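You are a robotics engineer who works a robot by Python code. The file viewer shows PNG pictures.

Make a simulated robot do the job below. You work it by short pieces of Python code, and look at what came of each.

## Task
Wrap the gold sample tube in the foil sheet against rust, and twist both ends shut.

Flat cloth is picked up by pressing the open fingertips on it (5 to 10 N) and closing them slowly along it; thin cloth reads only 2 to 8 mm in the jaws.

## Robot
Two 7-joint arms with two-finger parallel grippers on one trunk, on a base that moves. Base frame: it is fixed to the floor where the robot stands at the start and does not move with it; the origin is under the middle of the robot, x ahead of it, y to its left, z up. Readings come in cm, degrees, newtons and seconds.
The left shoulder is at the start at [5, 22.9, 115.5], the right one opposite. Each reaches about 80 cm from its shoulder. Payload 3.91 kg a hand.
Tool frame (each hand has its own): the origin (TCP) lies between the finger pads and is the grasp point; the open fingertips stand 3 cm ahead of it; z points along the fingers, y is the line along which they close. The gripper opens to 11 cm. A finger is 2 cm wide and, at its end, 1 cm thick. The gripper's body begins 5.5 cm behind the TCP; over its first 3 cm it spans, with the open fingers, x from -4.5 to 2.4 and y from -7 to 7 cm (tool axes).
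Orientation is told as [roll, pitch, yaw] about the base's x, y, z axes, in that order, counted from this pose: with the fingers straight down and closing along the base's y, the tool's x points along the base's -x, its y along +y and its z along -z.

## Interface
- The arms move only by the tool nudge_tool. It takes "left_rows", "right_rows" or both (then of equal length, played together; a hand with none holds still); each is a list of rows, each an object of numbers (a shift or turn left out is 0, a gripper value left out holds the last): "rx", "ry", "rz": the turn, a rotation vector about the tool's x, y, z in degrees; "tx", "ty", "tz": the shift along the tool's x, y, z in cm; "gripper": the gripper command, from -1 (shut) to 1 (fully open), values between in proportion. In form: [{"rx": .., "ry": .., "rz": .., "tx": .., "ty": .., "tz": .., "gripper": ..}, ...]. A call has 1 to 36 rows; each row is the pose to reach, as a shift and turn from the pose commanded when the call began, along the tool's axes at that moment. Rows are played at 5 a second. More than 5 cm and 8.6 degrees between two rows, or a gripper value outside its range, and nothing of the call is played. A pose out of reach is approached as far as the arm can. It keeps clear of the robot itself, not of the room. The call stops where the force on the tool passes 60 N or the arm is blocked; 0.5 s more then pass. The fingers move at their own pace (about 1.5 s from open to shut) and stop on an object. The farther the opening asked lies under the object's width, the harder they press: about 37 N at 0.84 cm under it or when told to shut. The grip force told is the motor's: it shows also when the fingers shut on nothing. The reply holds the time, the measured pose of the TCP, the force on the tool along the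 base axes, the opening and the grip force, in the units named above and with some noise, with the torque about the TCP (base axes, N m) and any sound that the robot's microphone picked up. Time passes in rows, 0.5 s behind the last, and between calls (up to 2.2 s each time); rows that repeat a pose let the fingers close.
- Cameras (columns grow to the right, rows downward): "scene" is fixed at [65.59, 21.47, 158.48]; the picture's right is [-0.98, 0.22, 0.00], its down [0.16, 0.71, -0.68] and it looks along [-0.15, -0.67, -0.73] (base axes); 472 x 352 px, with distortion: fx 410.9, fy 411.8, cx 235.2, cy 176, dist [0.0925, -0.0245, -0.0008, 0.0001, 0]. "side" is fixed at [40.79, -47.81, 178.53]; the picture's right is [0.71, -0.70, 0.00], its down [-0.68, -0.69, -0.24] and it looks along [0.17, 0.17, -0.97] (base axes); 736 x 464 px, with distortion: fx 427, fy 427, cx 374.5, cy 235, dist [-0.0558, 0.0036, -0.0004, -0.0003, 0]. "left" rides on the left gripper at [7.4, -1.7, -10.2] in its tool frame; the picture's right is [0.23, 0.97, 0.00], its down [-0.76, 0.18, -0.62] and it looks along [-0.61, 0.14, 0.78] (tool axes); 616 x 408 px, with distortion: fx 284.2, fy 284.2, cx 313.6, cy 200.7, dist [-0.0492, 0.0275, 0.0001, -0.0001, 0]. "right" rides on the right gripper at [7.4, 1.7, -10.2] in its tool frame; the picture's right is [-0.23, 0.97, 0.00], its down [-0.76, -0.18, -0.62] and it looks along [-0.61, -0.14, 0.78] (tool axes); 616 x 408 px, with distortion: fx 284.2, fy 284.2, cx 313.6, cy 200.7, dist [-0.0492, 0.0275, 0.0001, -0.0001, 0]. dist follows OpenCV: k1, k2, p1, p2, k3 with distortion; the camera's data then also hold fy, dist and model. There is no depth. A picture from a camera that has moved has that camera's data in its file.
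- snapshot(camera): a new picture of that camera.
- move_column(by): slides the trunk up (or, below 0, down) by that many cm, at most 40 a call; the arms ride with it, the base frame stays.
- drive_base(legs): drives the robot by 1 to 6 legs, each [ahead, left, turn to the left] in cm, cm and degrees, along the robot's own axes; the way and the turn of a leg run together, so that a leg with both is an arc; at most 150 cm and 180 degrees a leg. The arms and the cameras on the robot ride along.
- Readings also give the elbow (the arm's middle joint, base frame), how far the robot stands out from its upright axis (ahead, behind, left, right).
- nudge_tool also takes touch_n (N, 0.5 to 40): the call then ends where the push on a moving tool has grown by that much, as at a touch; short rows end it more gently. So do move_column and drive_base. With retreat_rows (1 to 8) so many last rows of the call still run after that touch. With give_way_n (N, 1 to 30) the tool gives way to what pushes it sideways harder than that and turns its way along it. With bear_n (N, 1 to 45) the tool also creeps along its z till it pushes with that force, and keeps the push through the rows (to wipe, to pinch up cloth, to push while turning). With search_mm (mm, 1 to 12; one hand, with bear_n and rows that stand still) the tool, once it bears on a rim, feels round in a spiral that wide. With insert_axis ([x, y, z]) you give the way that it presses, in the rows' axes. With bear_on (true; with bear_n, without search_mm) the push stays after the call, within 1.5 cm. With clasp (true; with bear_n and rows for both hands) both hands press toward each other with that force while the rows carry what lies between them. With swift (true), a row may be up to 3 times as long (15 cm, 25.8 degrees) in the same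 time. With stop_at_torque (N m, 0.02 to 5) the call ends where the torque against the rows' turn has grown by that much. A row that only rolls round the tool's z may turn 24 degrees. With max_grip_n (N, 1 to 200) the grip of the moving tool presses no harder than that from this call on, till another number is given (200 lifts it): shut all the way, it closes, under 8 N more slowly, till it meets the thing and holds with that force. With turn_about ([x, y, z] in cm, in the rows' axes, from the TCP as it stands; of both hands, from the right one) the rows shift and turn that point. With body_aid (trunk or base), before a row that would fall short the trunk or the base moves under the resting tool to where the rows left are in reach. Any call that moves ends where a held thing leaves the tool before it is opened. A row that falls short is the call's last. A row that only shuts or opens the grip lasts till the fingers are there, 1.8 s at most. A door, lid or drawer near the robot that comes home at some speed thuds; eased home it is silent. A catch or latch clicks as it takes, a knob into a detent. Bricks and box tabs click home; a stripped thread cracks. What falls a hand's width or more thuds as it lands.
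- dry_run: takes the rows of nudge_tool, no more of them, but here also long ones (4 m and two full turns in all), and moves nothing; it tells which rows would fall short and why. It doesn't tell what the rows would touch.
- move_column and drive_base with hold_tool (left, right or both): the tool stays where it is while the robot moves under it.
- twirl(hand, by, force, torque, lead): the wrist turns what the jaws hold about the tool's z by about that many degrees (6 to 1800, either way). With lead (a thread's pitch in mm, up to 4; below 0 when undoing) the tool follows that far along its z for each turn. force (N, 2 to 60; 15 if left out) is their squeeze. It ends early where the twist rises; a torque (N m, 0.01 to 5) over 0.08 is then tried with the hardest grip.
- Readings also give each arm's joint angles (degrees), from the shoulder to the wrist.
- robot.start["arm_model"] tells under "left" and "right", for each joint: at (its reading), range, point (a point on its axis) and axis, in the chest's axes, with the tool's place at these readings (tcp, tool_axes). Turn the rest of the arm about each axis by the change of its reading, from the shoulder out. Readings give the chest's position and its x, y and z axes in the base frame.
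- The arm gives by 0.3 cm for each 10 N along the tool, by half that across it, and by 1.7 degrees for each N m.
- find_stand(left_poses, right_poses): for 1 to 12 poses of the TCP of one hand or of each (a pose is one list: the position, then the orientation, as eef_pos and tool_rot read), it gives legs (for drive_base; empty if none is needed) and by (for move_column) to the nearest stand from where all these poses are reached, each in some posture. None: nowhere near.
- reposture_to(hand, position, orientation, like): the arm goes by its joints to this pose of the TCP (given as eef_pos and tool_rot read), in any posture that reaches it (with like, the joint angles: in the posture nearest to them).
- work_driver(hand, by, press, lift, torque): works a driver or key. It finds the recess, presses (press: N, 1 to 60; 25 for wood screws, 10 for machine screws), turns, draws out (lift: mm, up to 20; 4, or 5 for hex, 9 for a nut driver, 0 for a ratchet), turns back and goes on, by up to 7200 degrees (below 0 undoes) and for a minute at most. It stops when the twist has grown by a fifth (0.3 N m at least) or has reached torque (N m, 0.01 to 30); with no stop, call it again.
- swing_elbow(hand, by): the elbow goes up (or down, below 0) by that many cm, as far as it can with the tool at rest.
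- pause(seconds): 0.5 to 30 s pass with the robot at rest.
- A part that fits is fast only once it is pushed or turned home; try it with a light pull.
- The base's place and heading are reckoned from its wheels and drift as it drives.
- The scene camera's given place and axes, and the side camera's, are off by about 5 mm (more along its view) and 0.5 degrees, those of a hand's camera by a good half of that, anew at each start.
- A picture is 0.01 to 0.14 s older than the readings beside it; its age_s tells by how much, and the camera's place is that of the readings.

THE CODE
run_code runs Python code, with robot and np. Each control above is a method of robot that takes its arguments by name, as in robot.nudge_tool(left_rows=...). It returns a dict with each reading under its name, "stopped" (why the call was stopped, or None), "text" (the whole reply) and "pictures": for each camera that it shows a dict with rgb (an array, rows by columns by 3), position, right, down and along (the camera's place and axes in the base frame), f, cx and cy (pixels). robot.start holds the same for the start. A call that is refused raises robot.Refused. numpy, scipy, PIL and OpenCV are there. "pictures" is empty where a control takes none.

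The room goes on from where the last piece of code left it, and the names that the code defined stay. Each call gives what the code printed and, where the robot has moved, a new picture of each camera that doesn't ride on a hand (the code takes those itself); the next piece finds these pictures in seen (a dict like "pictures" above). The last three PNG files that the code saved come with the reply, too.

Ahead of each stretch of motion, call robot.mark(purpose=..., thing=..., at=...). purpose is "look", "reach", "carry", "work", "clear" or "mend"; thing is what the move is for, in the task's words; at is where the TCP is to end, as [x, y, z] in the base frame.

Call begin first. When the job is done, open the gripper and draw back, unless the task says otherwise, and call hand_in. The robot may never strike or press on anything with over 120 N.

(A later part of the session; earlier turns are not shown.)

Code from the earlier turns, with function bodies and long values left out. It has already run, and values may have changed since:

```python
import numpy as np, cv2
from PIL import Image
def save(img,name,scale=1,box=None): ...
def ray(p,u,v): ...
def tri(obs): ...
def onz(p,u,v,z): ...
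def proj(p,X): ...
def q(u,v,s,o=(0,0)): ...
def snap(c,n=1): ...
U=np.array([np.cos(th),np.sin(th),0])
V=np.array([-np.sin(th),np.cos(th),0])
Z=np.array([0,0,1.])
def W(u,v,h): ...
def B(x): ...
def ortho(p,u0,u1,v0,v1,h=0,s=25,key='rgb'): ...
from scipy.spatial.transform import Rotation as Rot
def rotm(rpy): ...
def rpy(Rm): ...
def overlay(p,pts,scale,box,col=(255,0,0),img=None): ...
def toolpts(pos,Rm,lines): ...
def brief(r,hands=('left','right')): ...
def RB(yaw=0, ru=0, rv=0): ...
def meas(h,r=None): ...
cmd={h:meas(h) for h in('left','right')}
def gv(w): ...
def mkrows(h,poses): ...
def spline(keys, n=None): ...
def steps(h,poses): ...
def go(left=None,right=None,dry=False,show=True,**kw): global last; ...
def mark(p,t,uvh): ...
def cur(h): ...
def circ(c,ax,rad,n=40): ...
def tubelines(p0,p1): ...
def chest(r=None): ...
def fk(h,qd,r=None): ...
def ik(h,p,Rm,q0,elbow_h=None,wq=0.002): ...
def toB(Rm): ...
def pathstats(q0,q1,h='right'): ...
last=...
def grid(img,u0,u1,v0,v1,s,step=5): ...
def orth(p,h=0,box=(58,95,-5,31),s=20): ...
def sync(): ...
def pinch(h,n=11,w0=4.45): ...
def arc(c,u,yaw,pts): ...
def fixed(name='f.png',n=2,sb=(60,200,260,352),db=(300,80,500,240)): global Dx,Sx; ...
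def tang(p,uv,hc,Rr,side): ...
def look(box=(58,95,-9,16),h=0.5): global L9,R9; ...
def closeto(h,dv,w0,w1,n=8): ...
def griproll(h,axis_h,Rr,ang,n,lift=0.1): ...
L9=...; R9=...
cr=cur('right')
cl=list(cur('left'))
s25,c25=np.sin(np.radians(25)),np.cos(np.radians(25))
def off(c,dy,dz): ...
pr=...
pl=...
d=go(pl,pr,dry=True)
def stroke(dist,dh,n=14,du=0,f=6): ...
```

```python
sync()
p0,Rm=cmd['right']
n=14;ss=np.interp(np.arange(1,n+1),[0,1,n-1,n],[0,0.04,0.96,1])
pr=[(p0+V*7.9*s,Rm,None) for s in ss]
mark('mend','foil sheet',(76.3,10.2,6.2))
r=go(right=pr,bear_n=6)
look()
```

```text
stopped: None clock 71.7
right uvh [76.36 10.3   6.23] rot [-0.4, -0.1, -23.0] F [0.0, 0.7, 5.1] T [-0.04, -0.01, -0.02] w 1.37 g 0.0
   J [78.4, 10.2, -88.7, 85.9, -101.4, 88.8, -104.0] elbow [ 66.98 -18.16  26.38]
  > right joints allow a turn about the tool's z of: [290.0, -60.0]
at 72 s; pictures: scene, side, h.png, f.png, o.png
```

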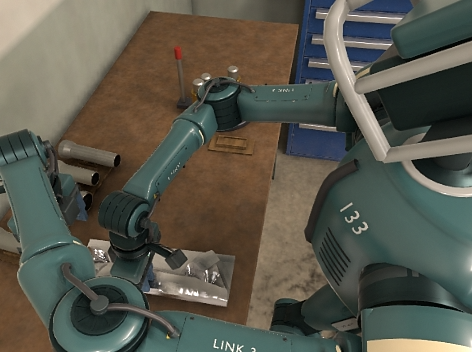

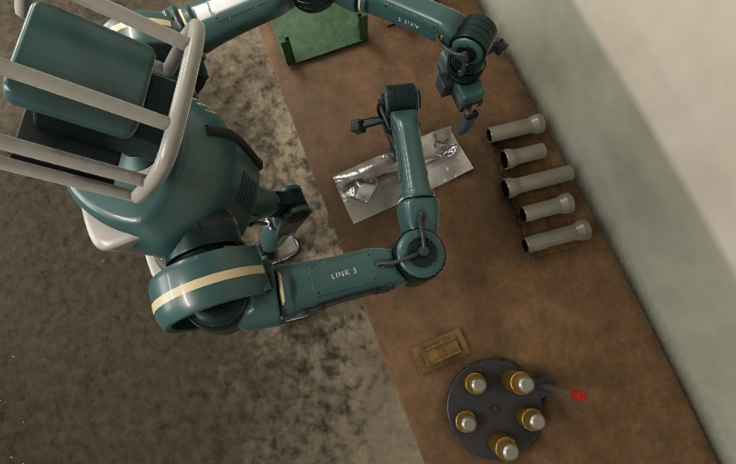

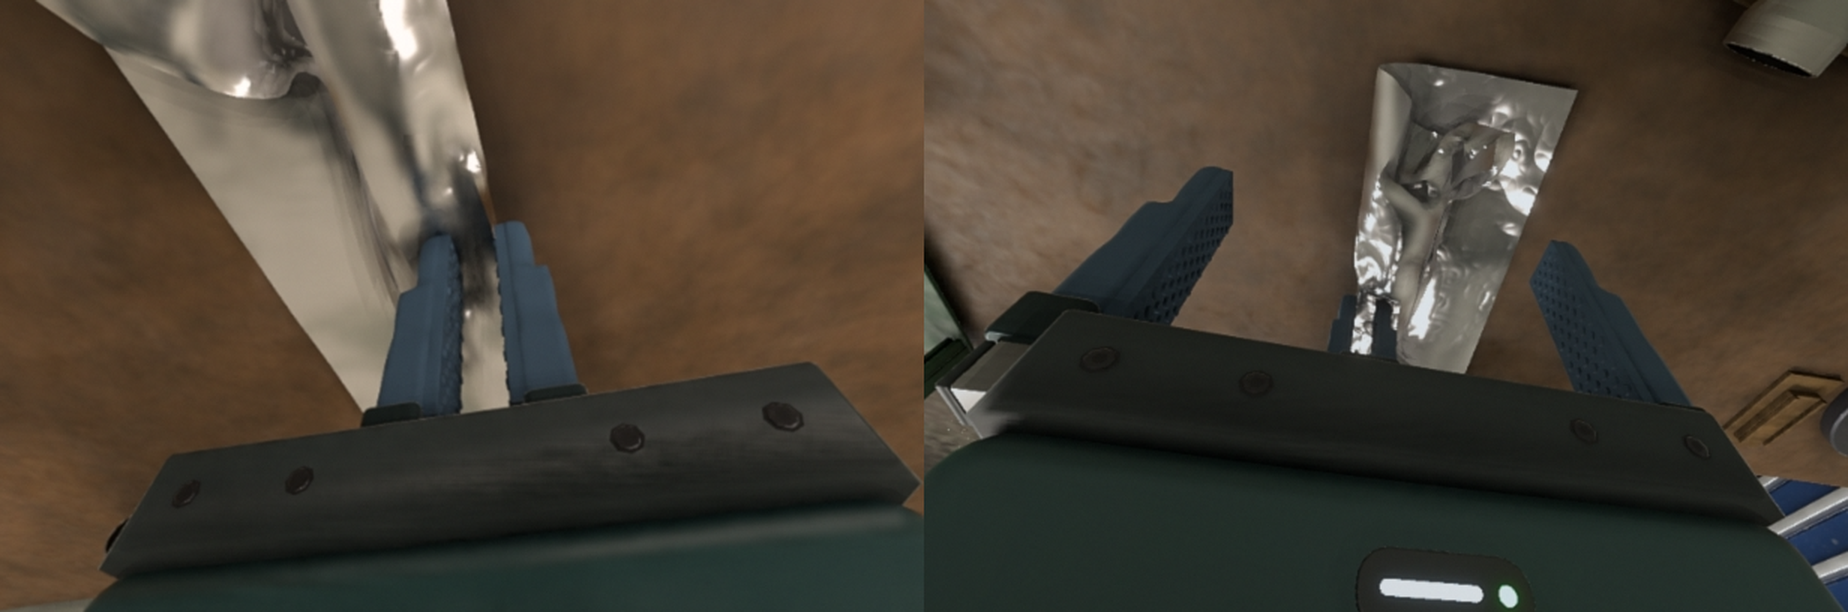

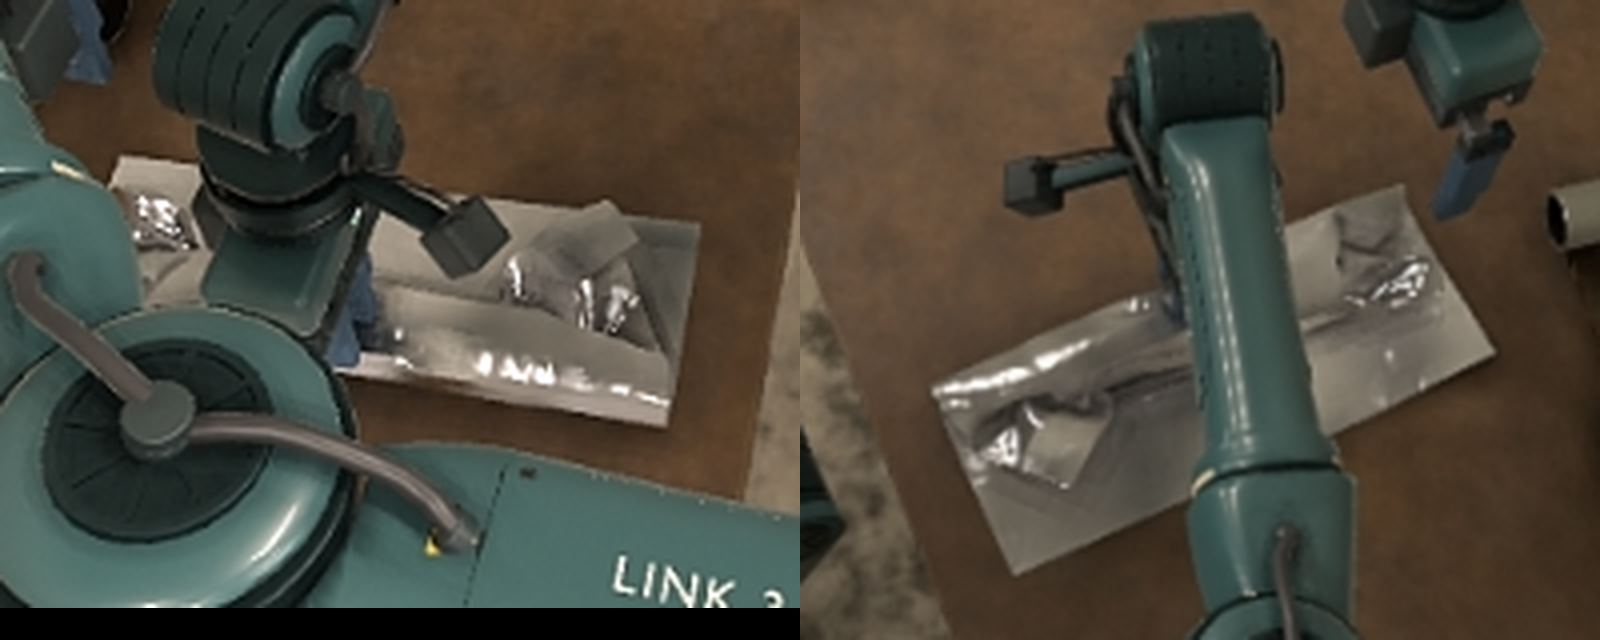

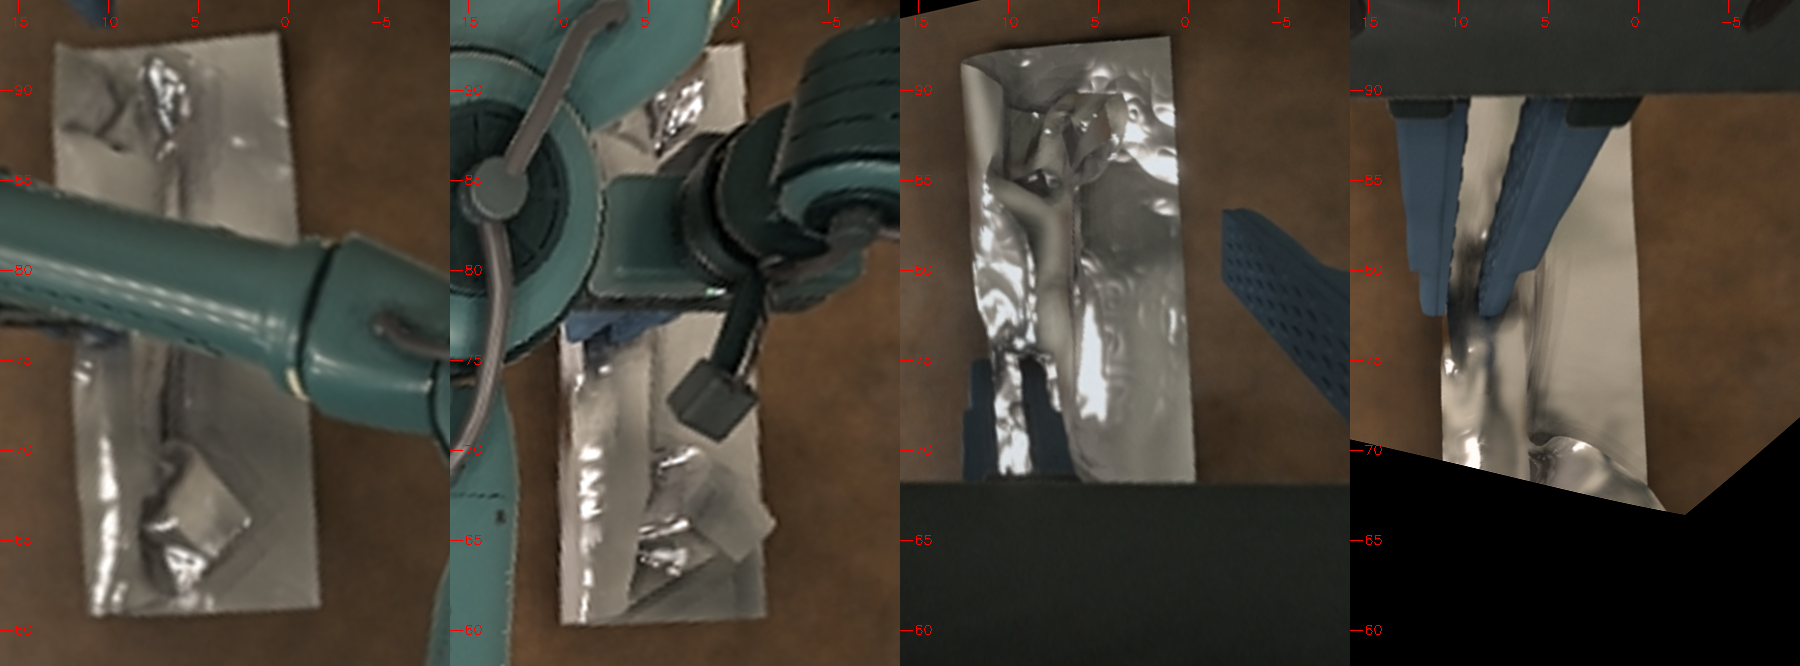

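```python
print('R',[tang(R9,q(*uv,1.5),1.75,1.95,-1) for uv in [(447,5),(470,110)]],[tang(R9,q(*uv,1.5),1.75,1.95,1) for uv in [(322,80),(360,180)]])
print('L',[tang(L9,q(uv[0]-924,uv[1],1.5),2.2,2.45,-1) for uv in [(1364,195)]],[tang(L9,q(uv[0]-924,uv[1],1.5),2.2,2.45,1) for uv in [(1450,210)]])
AX=dict(near=np.array([71.3,8.85,1.75]),far=np.array([84.0,9.4,2.2]))
def gpose(h,th,dy=0,dz=0,dv=0,lift=0):
    a,b=W(*AX['near']),W(*AX['far']);ax=b-a;ax[2]=0;ax/=np.linalg.norm(ax)
    yaw=np.degrees(np.arctan2(ax@V,ax@U));side=np.cross(Z,ax)
    c=(a if h=='right' else b)+V*dv+Z*lift
    Q=Rot.from_rotvec(ax*np.radians(th)).as_matrix()
    d=1.9 if h=='right' else 1.8
    return c+Q@(Z*(d+dz)+side*dy),Q@RB(yaw+(180 if h=='left' else 0))
def tipclear(p,Rm,w):
    return min(B(p+Rm@np.array([0,s*(w/2+0.85),2.65]))[2] for s in(-1,1))+0.2
def gkey(h,n,th,w,dy=0,dz=0,dv=0,lift=0):
    p,Rm=gpose(h,th,dy,dz,dv,lift);e=toB(Rm)
    if h=='left': e[0]%=360
    return (n,*B(p),*e,w)
sync()
cr=cur('right');cl=list(cur('left'));cl[3]%=360
pr=spline([(0,*cr,1.4),(3,75.6,10.4,8.2,0.5,-4,0,3.6),gkey('right',9,-20,6.6,-0.8,4.0),gkey('right',14,-24,6.0,-0.6,0.3),gkey('right',17,-24,4.2,0,0)])
pl=spline([(0,*cl,11),(3,88.3,11,15.5,180.5,-4,0,10),gkey('left',9,-20,7.4,-0.7,4.8),gkey('left',14,-24,7.0,-0.6,0.3),gkey('left',17,-24,5.2,0,0)])
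print([round(tipclear(p,Rm,(g+1)*5.5),2) for p,Rm,g in pr]);print([round(tipclear(p,Rm,(g+1)*5.5),2) for p,Rm,g in pl])
d=go(pl,pr,dry=True)
```

```text
R [array([69.53,  9.  ]), array([72.52,  8.99])] [array([70.45,  8.66]), array([73.7 ,  8.58])]
L [array([84.43,  9.57])] [array([84.97,  8.94])]
[np.float64(4.65), np.float64(5.34), np.float64(5.57), np.float64(5.44), np.float64(5.21), np.float64(4.91), np.float64(4.57), np.float64(4.21), np.float64(3.86), np.float64(3.37), np.float64(2.52), np.float64(1.56), np.float64(0.71), np.float64(0.22), np.float64(0.09), np.float64(0.02), np.float64(0.06)]
[np.float64(14.14), np.float64(13.46), np.float64(12.65), np.float64(11.59), np.float64(10.25), np.float64(8.77), np.float64(7.28), np.float64(5.92), np.float64(4.8), np.float64(3.72), np.float64(2.62), np.float64(1.62), np.float64(0.83), np.float64(0.37), np.float64(0.24), np.float64(0.17), np.float64(0.22)]
{'left': (np.float64(1.62), np.float64(3.27)), 'right': (np.float64(1.0), np.float64(3.29))}
every row is in reach
at 72 s; pictures: scene, side
```

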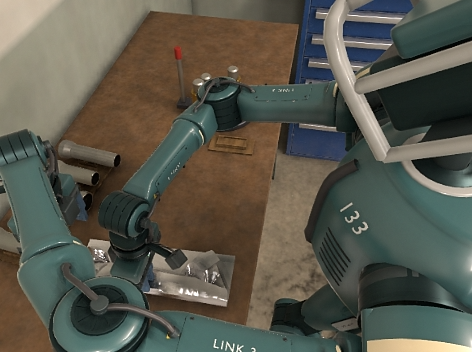

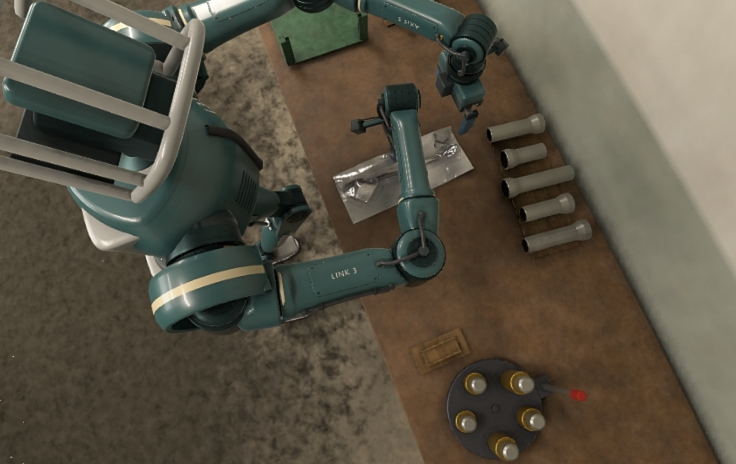

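```python
AX=dict(near=np.array([71.8,8.85,1.85]),far=np.array([84.1,9.3,2.22]))
pr=spline([(0,*cr,1.4),(3,75.6,10.4,8.2,0.5,-4,0,3.6),gkey('right',9,-20,6.4,-0.8,4.0),gkey('right',14,-23,5.8,-0.55,0.35),gkey('right',17,-23,4.1,0,0)])
pl=spline([(0,*cl,11),(3,88.3,11,15.5,180.5,-4,0,10),gkey('left',9,-20,7.4,-0.7,4.8),gkey('left',14,-23,6.8,-0.55,0.35),gkey('left',17,-23,5.1,0,0)])
pr.append((*pr[-1][:2],-1));pl.append((*pl[-1][:2],-1))
mark('reach','gold sample tube in the foil',B(pr[-1][0]))
r=go(pl,pr)
R9=snap('right');L9=snap('left')
save(R9['rgb'],'r.png',2);save(L9['rgb'],'l.png',2);fixed()
```

```text
stopped: None clock 76.5
left uvh [84.19 10.01  3.58] rot [22.9, 0.1, 159.1] F [-0.8, 0.4, -0.3] T [0.03, -0.04, -0.05] w 4.8 g 13.5
   J [80.8, 21.5, -97.1, 76.4, -82.2, 58.9, 52.7] elbow [66.03 40.54 27.64]
right uvh [71.76  9.38  3.45] rot [-22.7, 0.1, -20.9] F [0.6, -0.1, -0.2] T [-0.02, -0.05, -0.08] w 3.73 g 14.0
   J [83.1, -1.5, -103.8, 82.7, -97.5, 98.3, -96.0] elbow [ 67.66 -12.03  28.25]
  > left joints allow a turn about the tool's z of: [220.0, -120.0]
  > right joints allow a turn about the tool's z of: [270.0, -70.0]
at 76 s; pictures: scene, side, r.png, l.png, f.png
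```

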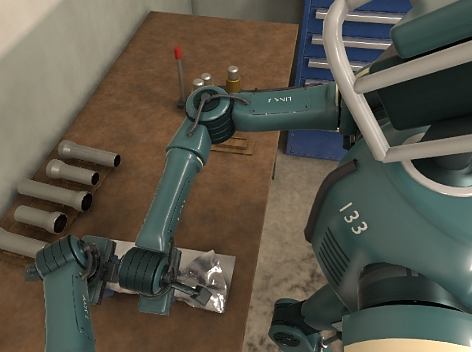

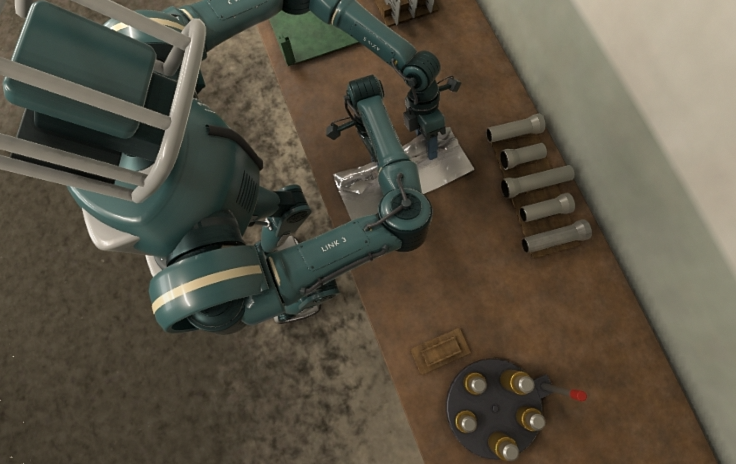

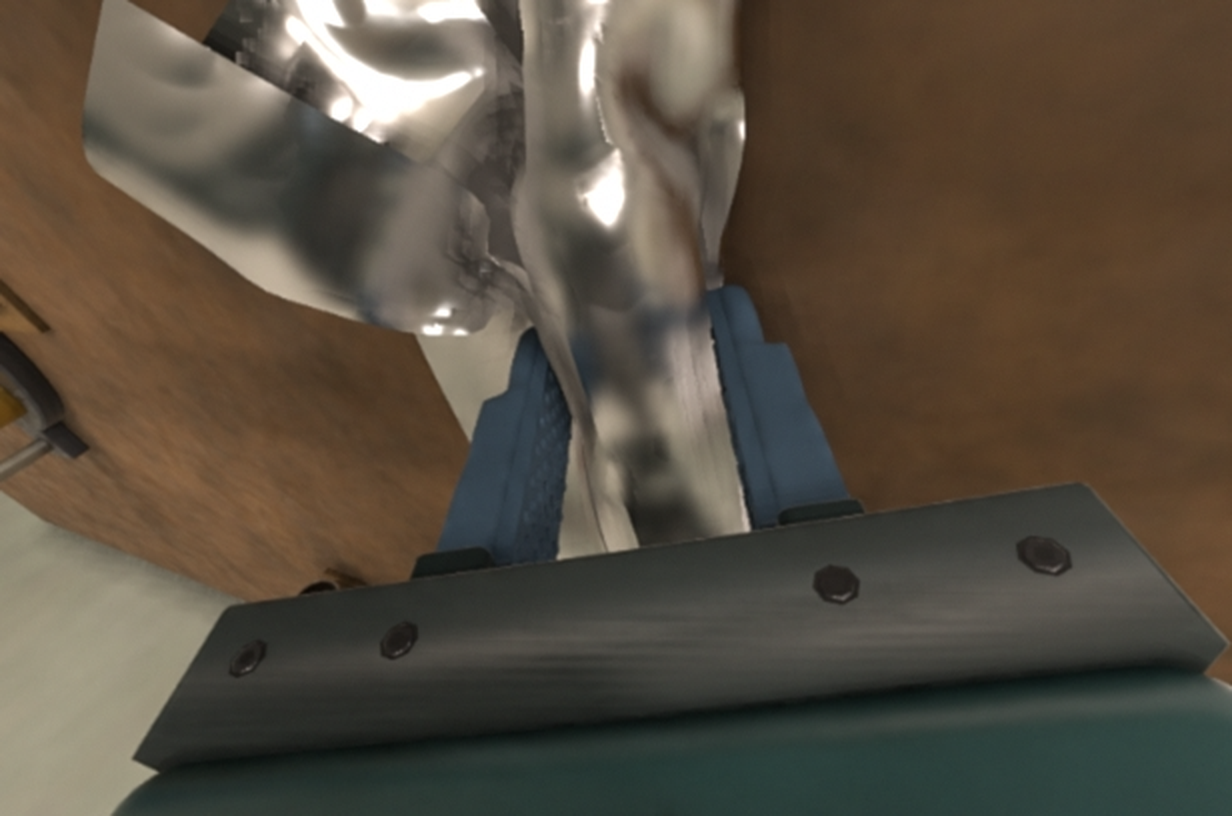

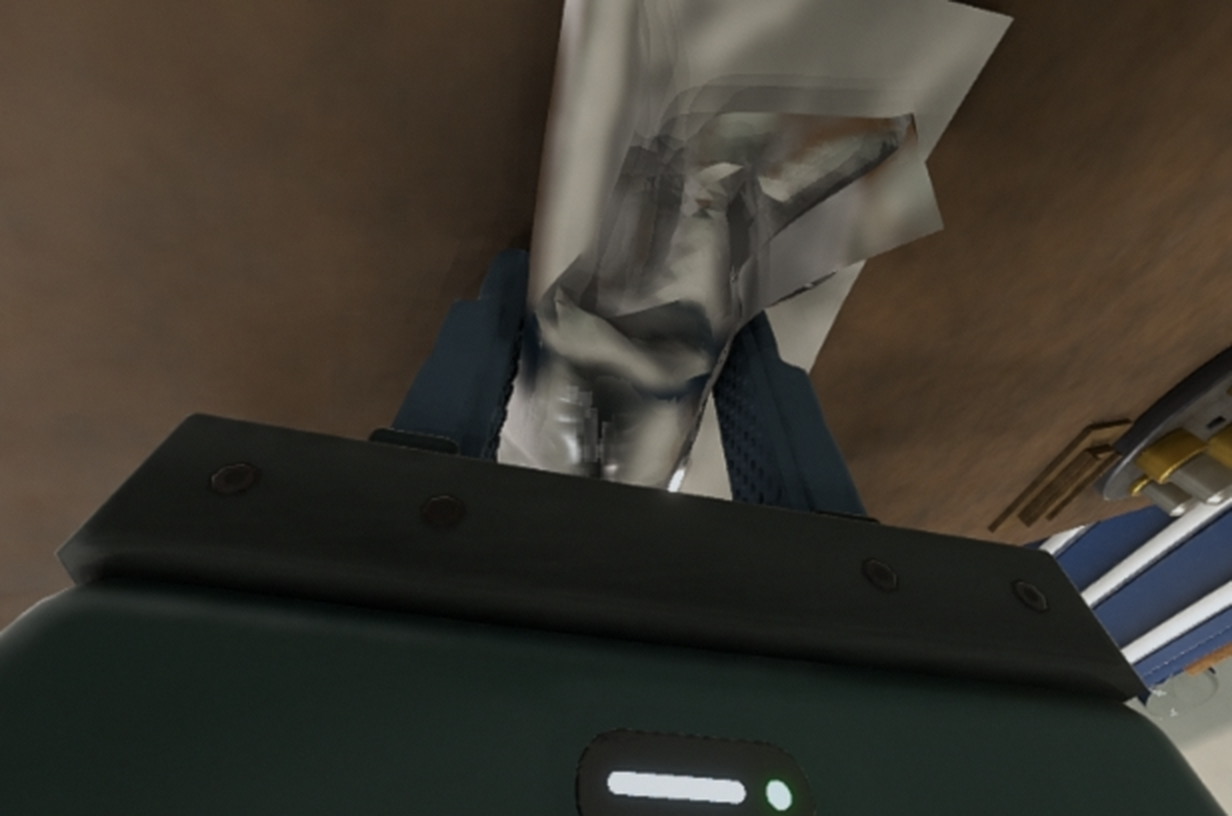

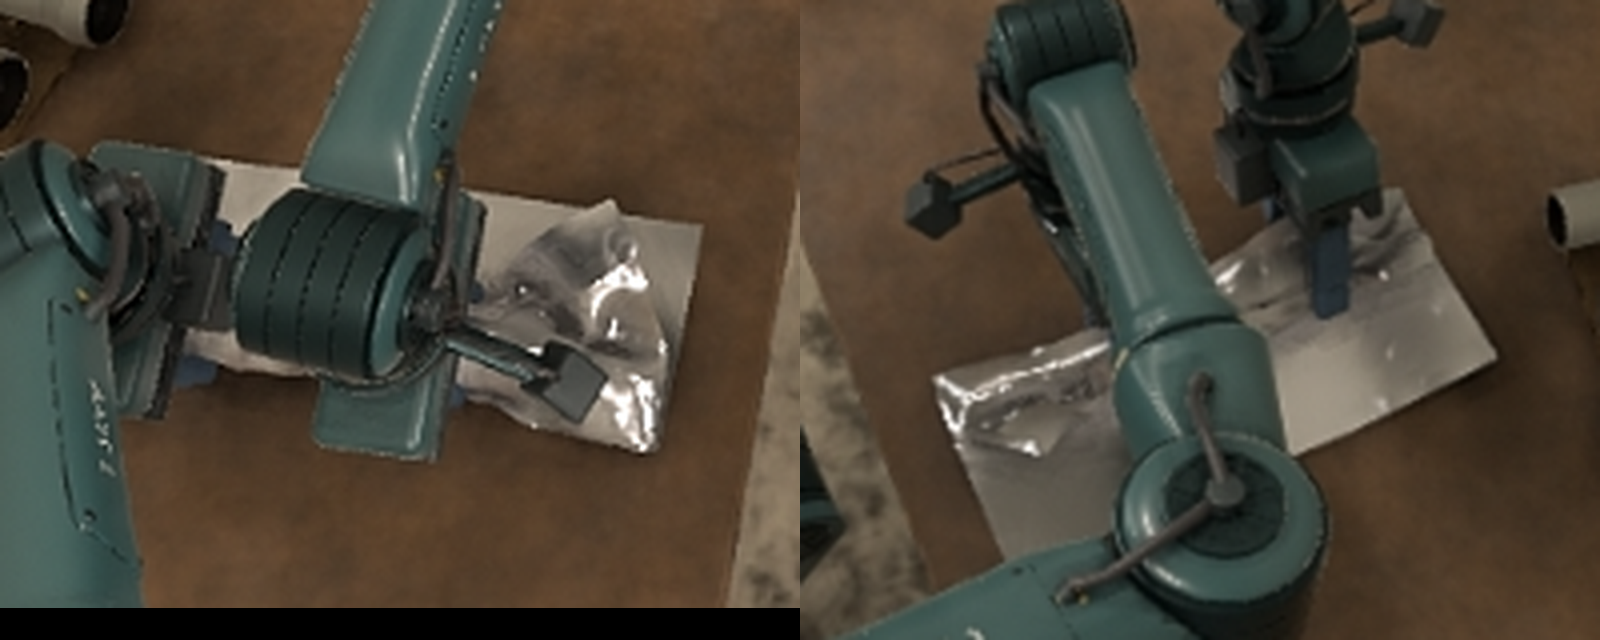

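```python
def setaxis():
    pr_,Rr_=cmd['right'];pl_,Rl_=cmd['left']
    AX['near']=B(pr_+Rr_[:,2]*1.9);AX['far']=B(pl_+Rl_[:,2]*1.8)
def wind(h,ang,n,dv=0,lift=0.2,endlift=0.0):
    a,b=W(*AX['near']),W(*AX['far']);ax=(b-a)/np.linalg.norm(b-a)
    p0,Rm=cmd[h];c=a if h=='right' else b;out=[]
    for i in range(1,n+1):
        s=i/n;e=s*s*(3-2*s)*0.4+0.6*s
        Q=Rot.from_rotvec(ax*np.radians(ang*e)).as_matrix()
        out.append((c+V*dv*e+Z*(lift*np.sin(np.pi*s)**0.5+endlift*s)+Q@(p0-c),Q@Rm,None))
    return out
sync();setaxis();print(AX)
pl=wind('left',49,8,endlift=0.1);pr=wind('right',49,8,endlift=0.1)
d=go(pl,pr,dry=True)
if 'every row is in reach' in d['text']:
    mark('work','gold sample tube in the foil',B(pr[-1][0]))
    r=go(pl,pr)
    R9=snap('right');L9=snap('left')
    save(R9['rgb'],'r.png',2);save(L9['rgb'],'l.png',2);fixed()
```

```text
{'near': array([71.79,  8.65,  1.7 ]), 'far': array([84.22,  9.31,  1.92])}
{'left': (np.float64(0.23), np.float64(7.27)), 'right': (np.float64(0.24), np.float64(7.27))}
every row is in reach
stopped: None clock 78.5
left uvh [84.34  8.57  3.63] rot [-25.9, -0.3, 160.5] F [0.6, -0.7, -0.4] T [-0.07, 0.01, 0.02] w 4.8 g 13.8
   J [85.9, -13.3, -114.3, 42.2, -88.5, 93.8, 58.7] elbow [66.07 22.4  29.78]
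right uvh [71.91  7.8   3.47] rot [26.4, 0.5, -19.5] F [0.1, -0.2, 2.4] T [0.02, -0.02, 0.06] w 3.72 g 14.1
   J [70.8, 30.9, -89.7, 105.1, -98.6, 60.5, -111.2] elbow [ 62.89 -28.91  23.57]
  > left joints allow a turn about the tool's z of: [230.0, -110.0]
  > right joints allow a turn about the tool's z of: [290.0, -60.0]
at 79 s; pictures: scene, side, r.png, l.png, f.png
```

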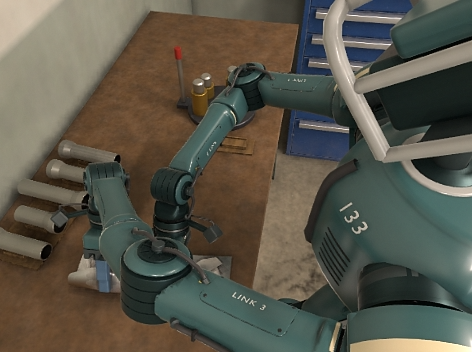

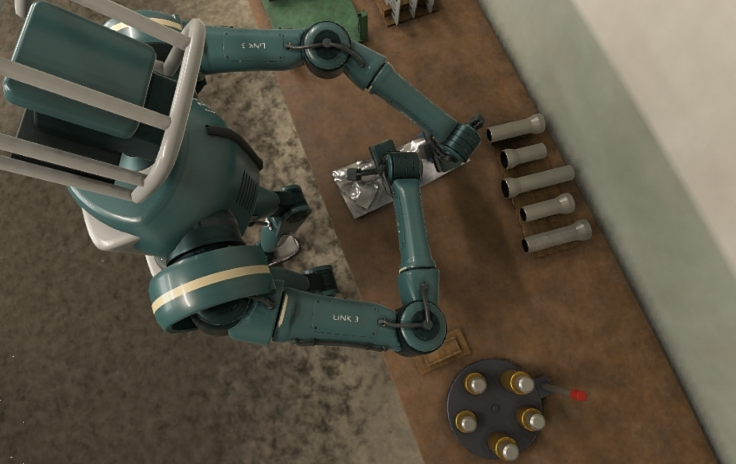

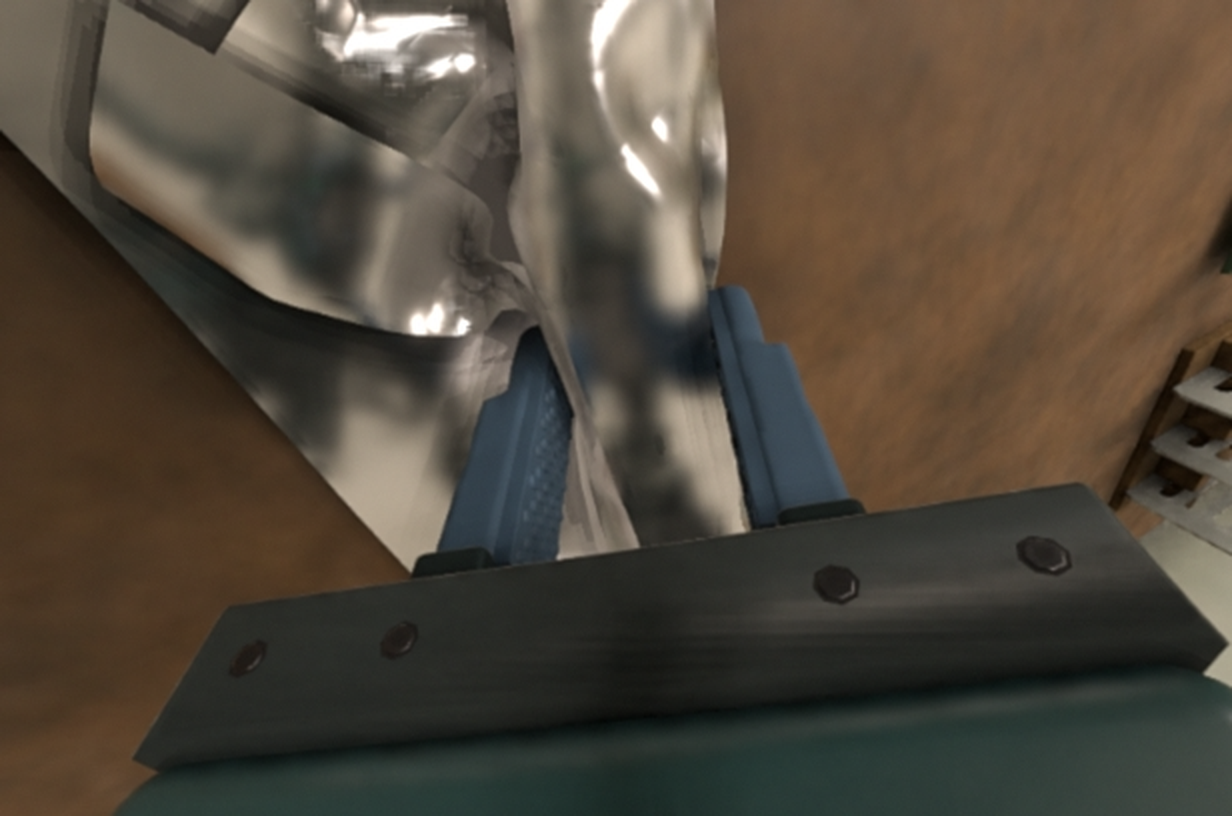

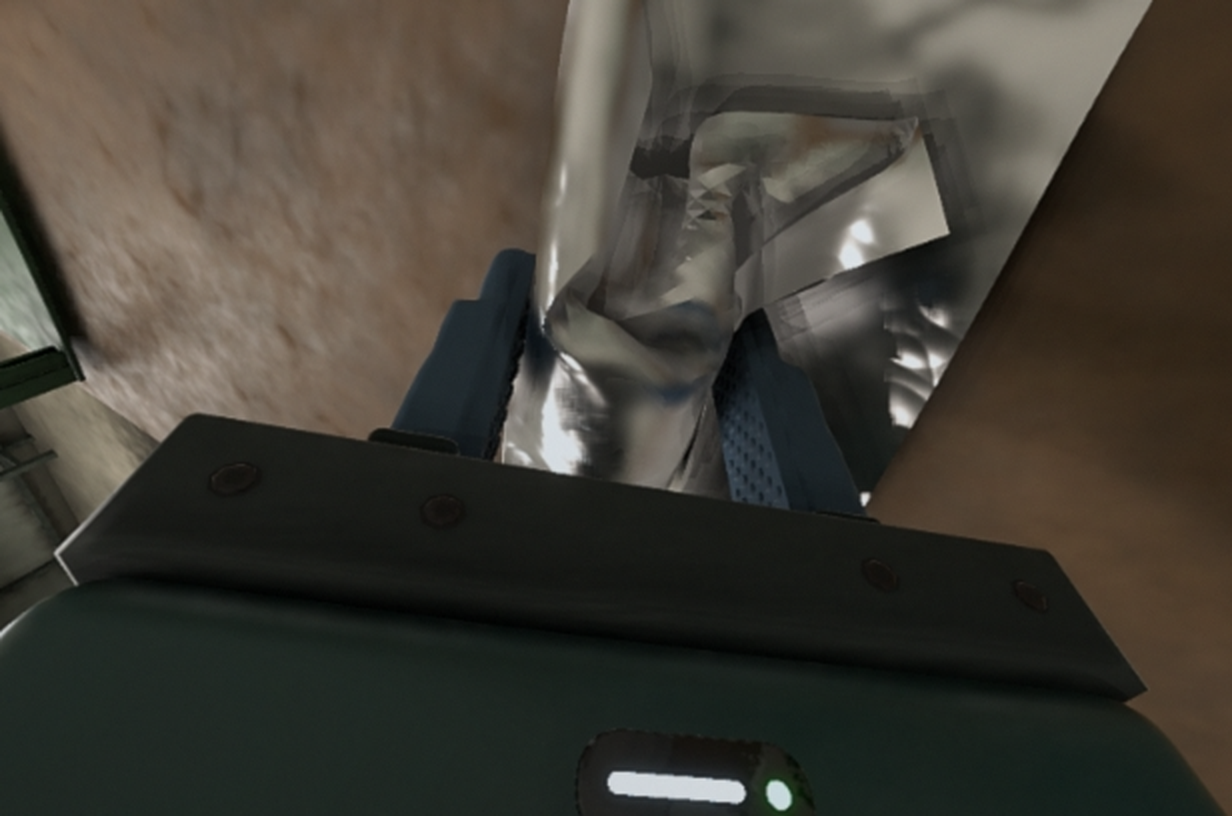

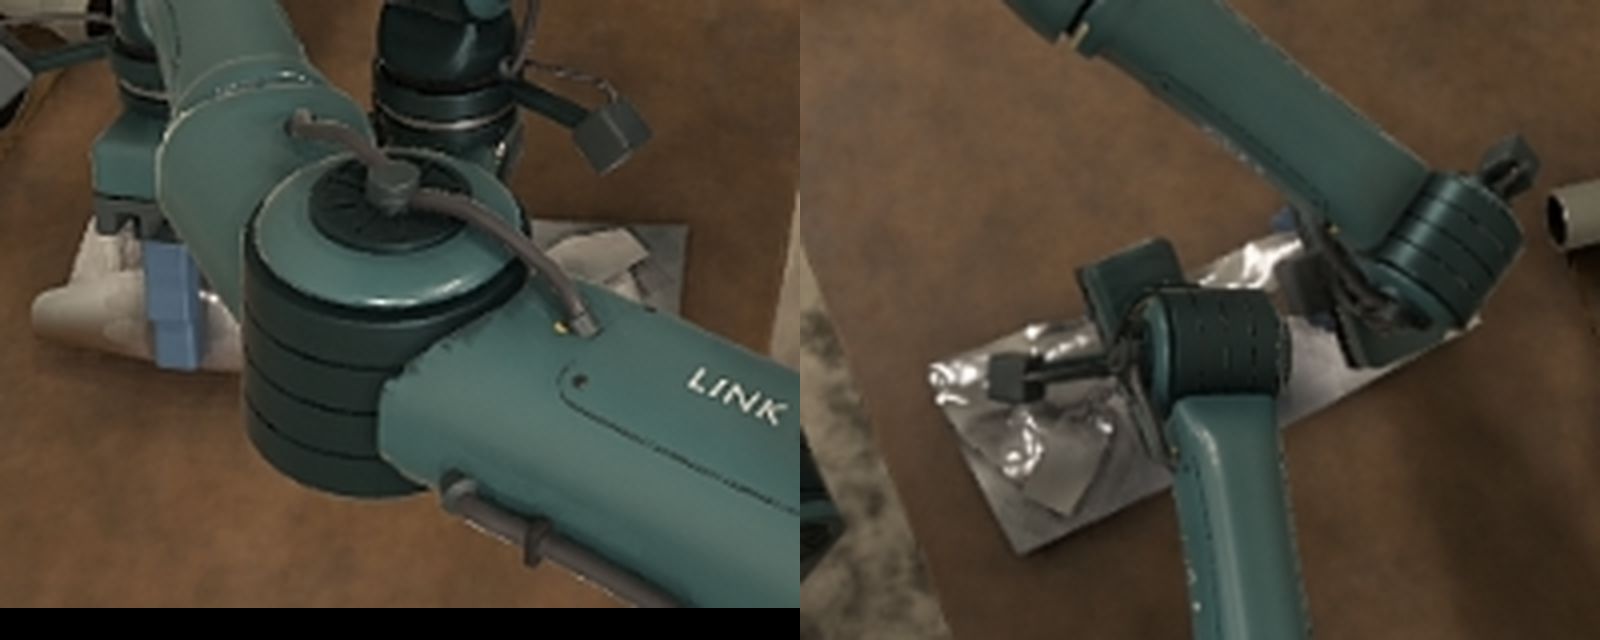

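```python
def regrip(h,th1=-23,w=None,extra=1.3):
    c=list(cur(h))
    if h=='left': c[3]%=360
    w=w or last[h+'_gripper_width']
    th0=c[4]
    ks=[(0,*c,w),gkey(h,2,th0-1,w+0.8*extra,0.3,0.15),gkey(h,3,th0-5,w+extra,0.35,0.25)]
    ks+=[gkey(h,6,0,w+extra,0,0.25),gkey(h,9,th1+3,w+extra*0.9,-0.3,0.25),gkey(h,11,th1,w+0.3,0,0)]
    p=spline(ks);p.append((*p[-1][:2],-1));return p
sync();setaxis();print(AX)
AX['near'][2]=1.8;AX['far'][2]=2.15
pl=regrip('left');pr=regrip('right')
print([round(float(tipclear(p,Rm,max((g+1)*5.5,3.7))),2) for p,Rm,g in pr])
d=go(pl,pr,dry=True)
if 'every row is in reach' in d['text']:
    mark('reach','gold sample tube in the foil',B(pr[-1][0]))
    r=go(pl,pr)
    Ra=snap('right');La=snap('left')
    Image.fromarray(np.hstack([Ra['rgb'],La['rgb']])).resize((1848,612),Image.LANCZOS).save('ha.png');fixed('fa.png')
```

```text
{'near': array([71.85,  8.64,  1.77]), 'far': array([84.29,  9.36,  2.01])}
[0.14, 0.2, 0.44, 0.71, 1.08, 1.5, 1.07, 0.71, 0.51, 0.38, 0.19, 0.25]
{'left': (np.float64(0.29), np.float64(7.69)), 'right': (np.float64(0.29), np.float64(7.72))}
every row is in reach
stopped: None clock 81.7
left uvh [84.   10.1   3.94] rot [22.9, 0.1, 160.3] F [0.1, 0.5, 0.0] T [0.02, -0.02, -0.05] w 4.88 g 12.6
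   J [80.7, 21.8, -96.6, 77.1, -83.1, 59.0, 54.5] elbow [65.63 40.63 27.56]
right uvh [71.76  9.31  3.52] rot [-23.4, 0.1, -20.0] F [-0.3, -0.1, 2.7] T [-0.08, 0.03, -0.03] w 3.77 g 9.5
   J [83.3, -1.7, -103.9, 83.0, -97.7, 98.8, -96.5] elbow [ 67.37 -11.99  28.96]
  > left joints allow a turn about the tool's z of: [220.0, -120.0]
  > right joints allow a turn about the tool's z of: [270.0, -70.0]
at 82 s; pictures: scene, side, ha.png, fa.png
```

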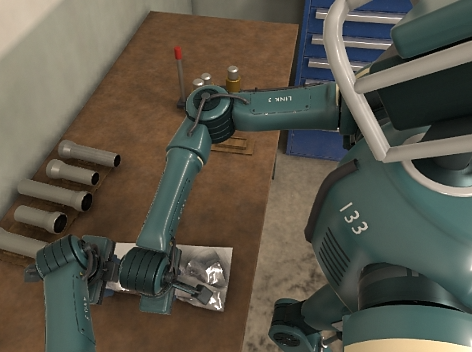

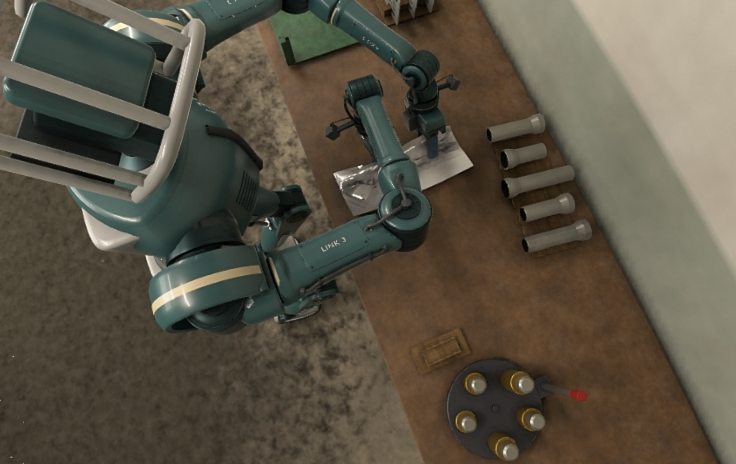

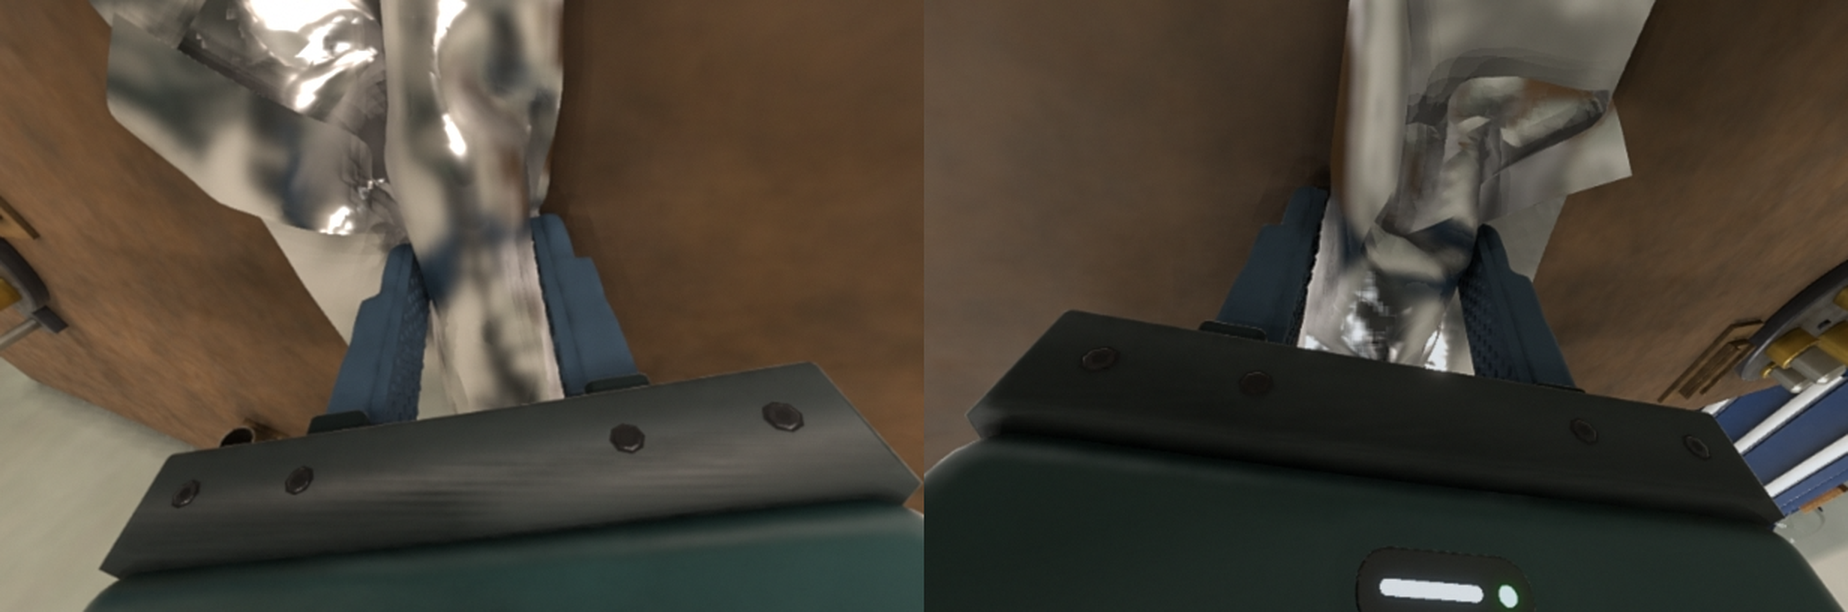

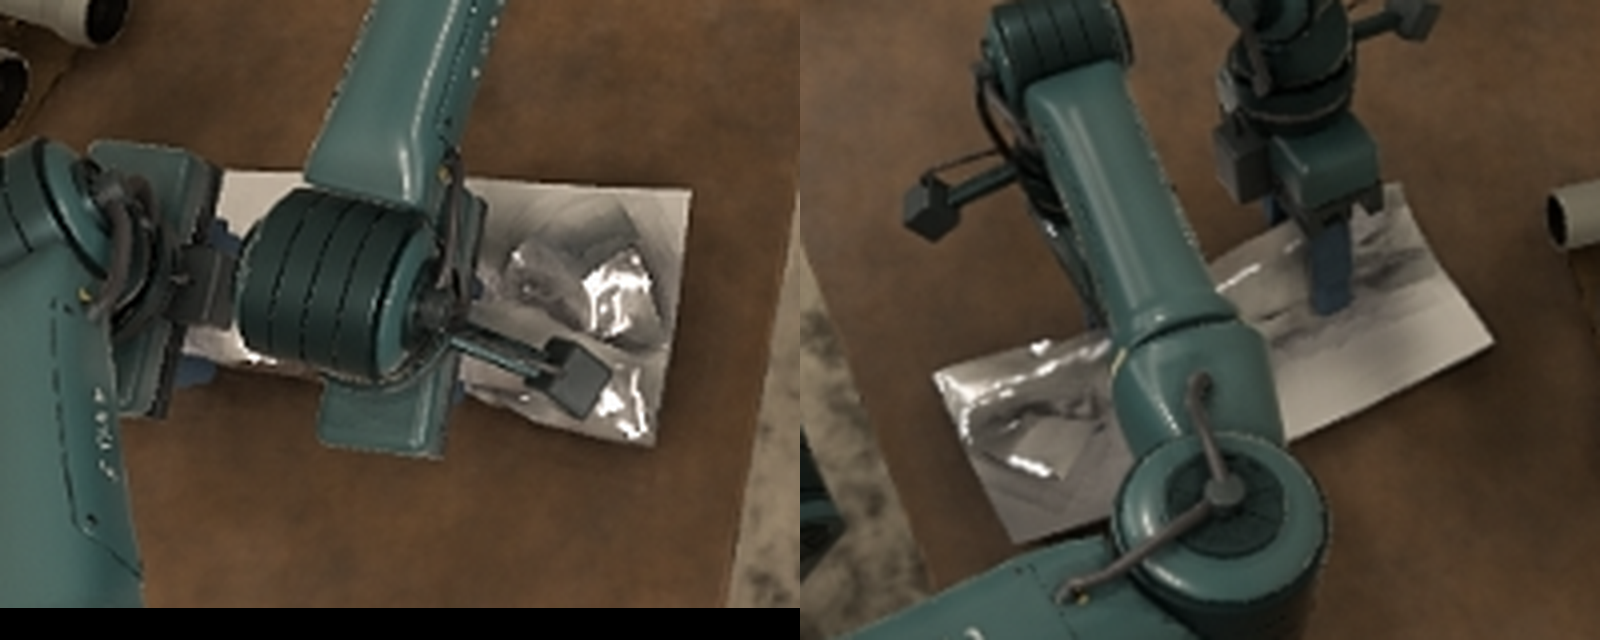

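```python
sync();setaxis();print(AX)
pl=wind('left',49,8,endlift=0.0);pr=wind('right',49,8,endlift=0.1)
d=go(pl,pr,dry=True)
if 'every row is in reach' in d['text']:
    mark('work','gold sample tube in the foil',B(pr[-1][0]))
    r=go(pl,pr)
    R9=snap('right');L9=snap('left')
    save(R9['rgb'],'r.png',2);save(L9['rgb'],'l.png',2);fixed()
```

```text
{'near': array([71.8 ,  8.55,  1.78]), 'far': array([84.04,  9.4 ,  2.28])}
{'left': (np.float64(0.23), np.float64(7.27)), 'right': (np.float64(0.24), np.float64(7.27))}
every row is in reach
stopped: None clock 84.2
left uvh [84.3   8.55  3.85] rot [-26.2, 0.4, 162.3] F [0.8, 0.7, 0.0] T [0.0, 0.01, -0.11] w 4.81 g 14.8
   J [85.8, -13.4, -113.7, 41.7, -88.9, 94.5, 60.4] elbow [66.38 21.88 29.54]
right uvh [71.85  7.82  3.67] rot [25.9, 0.0, -17.9] F [-1.6, -1.0, 2.4] T [0.02, 0.05, -0.07] w 3.74 g 13.7
   J [71.2, 30.5, -89.6, 104.8, -98.3, 61.2, -112.6] elbow [ 63.19 -28.9   23.76]
  > left joints allow a turn about the tool's z of: [230.0, -110.0]
  > right joints allow a turn about the tool's z of: [290.0, -60.0]
at 84 s; pictures: scene, side, r.png, l.png, f.png
```

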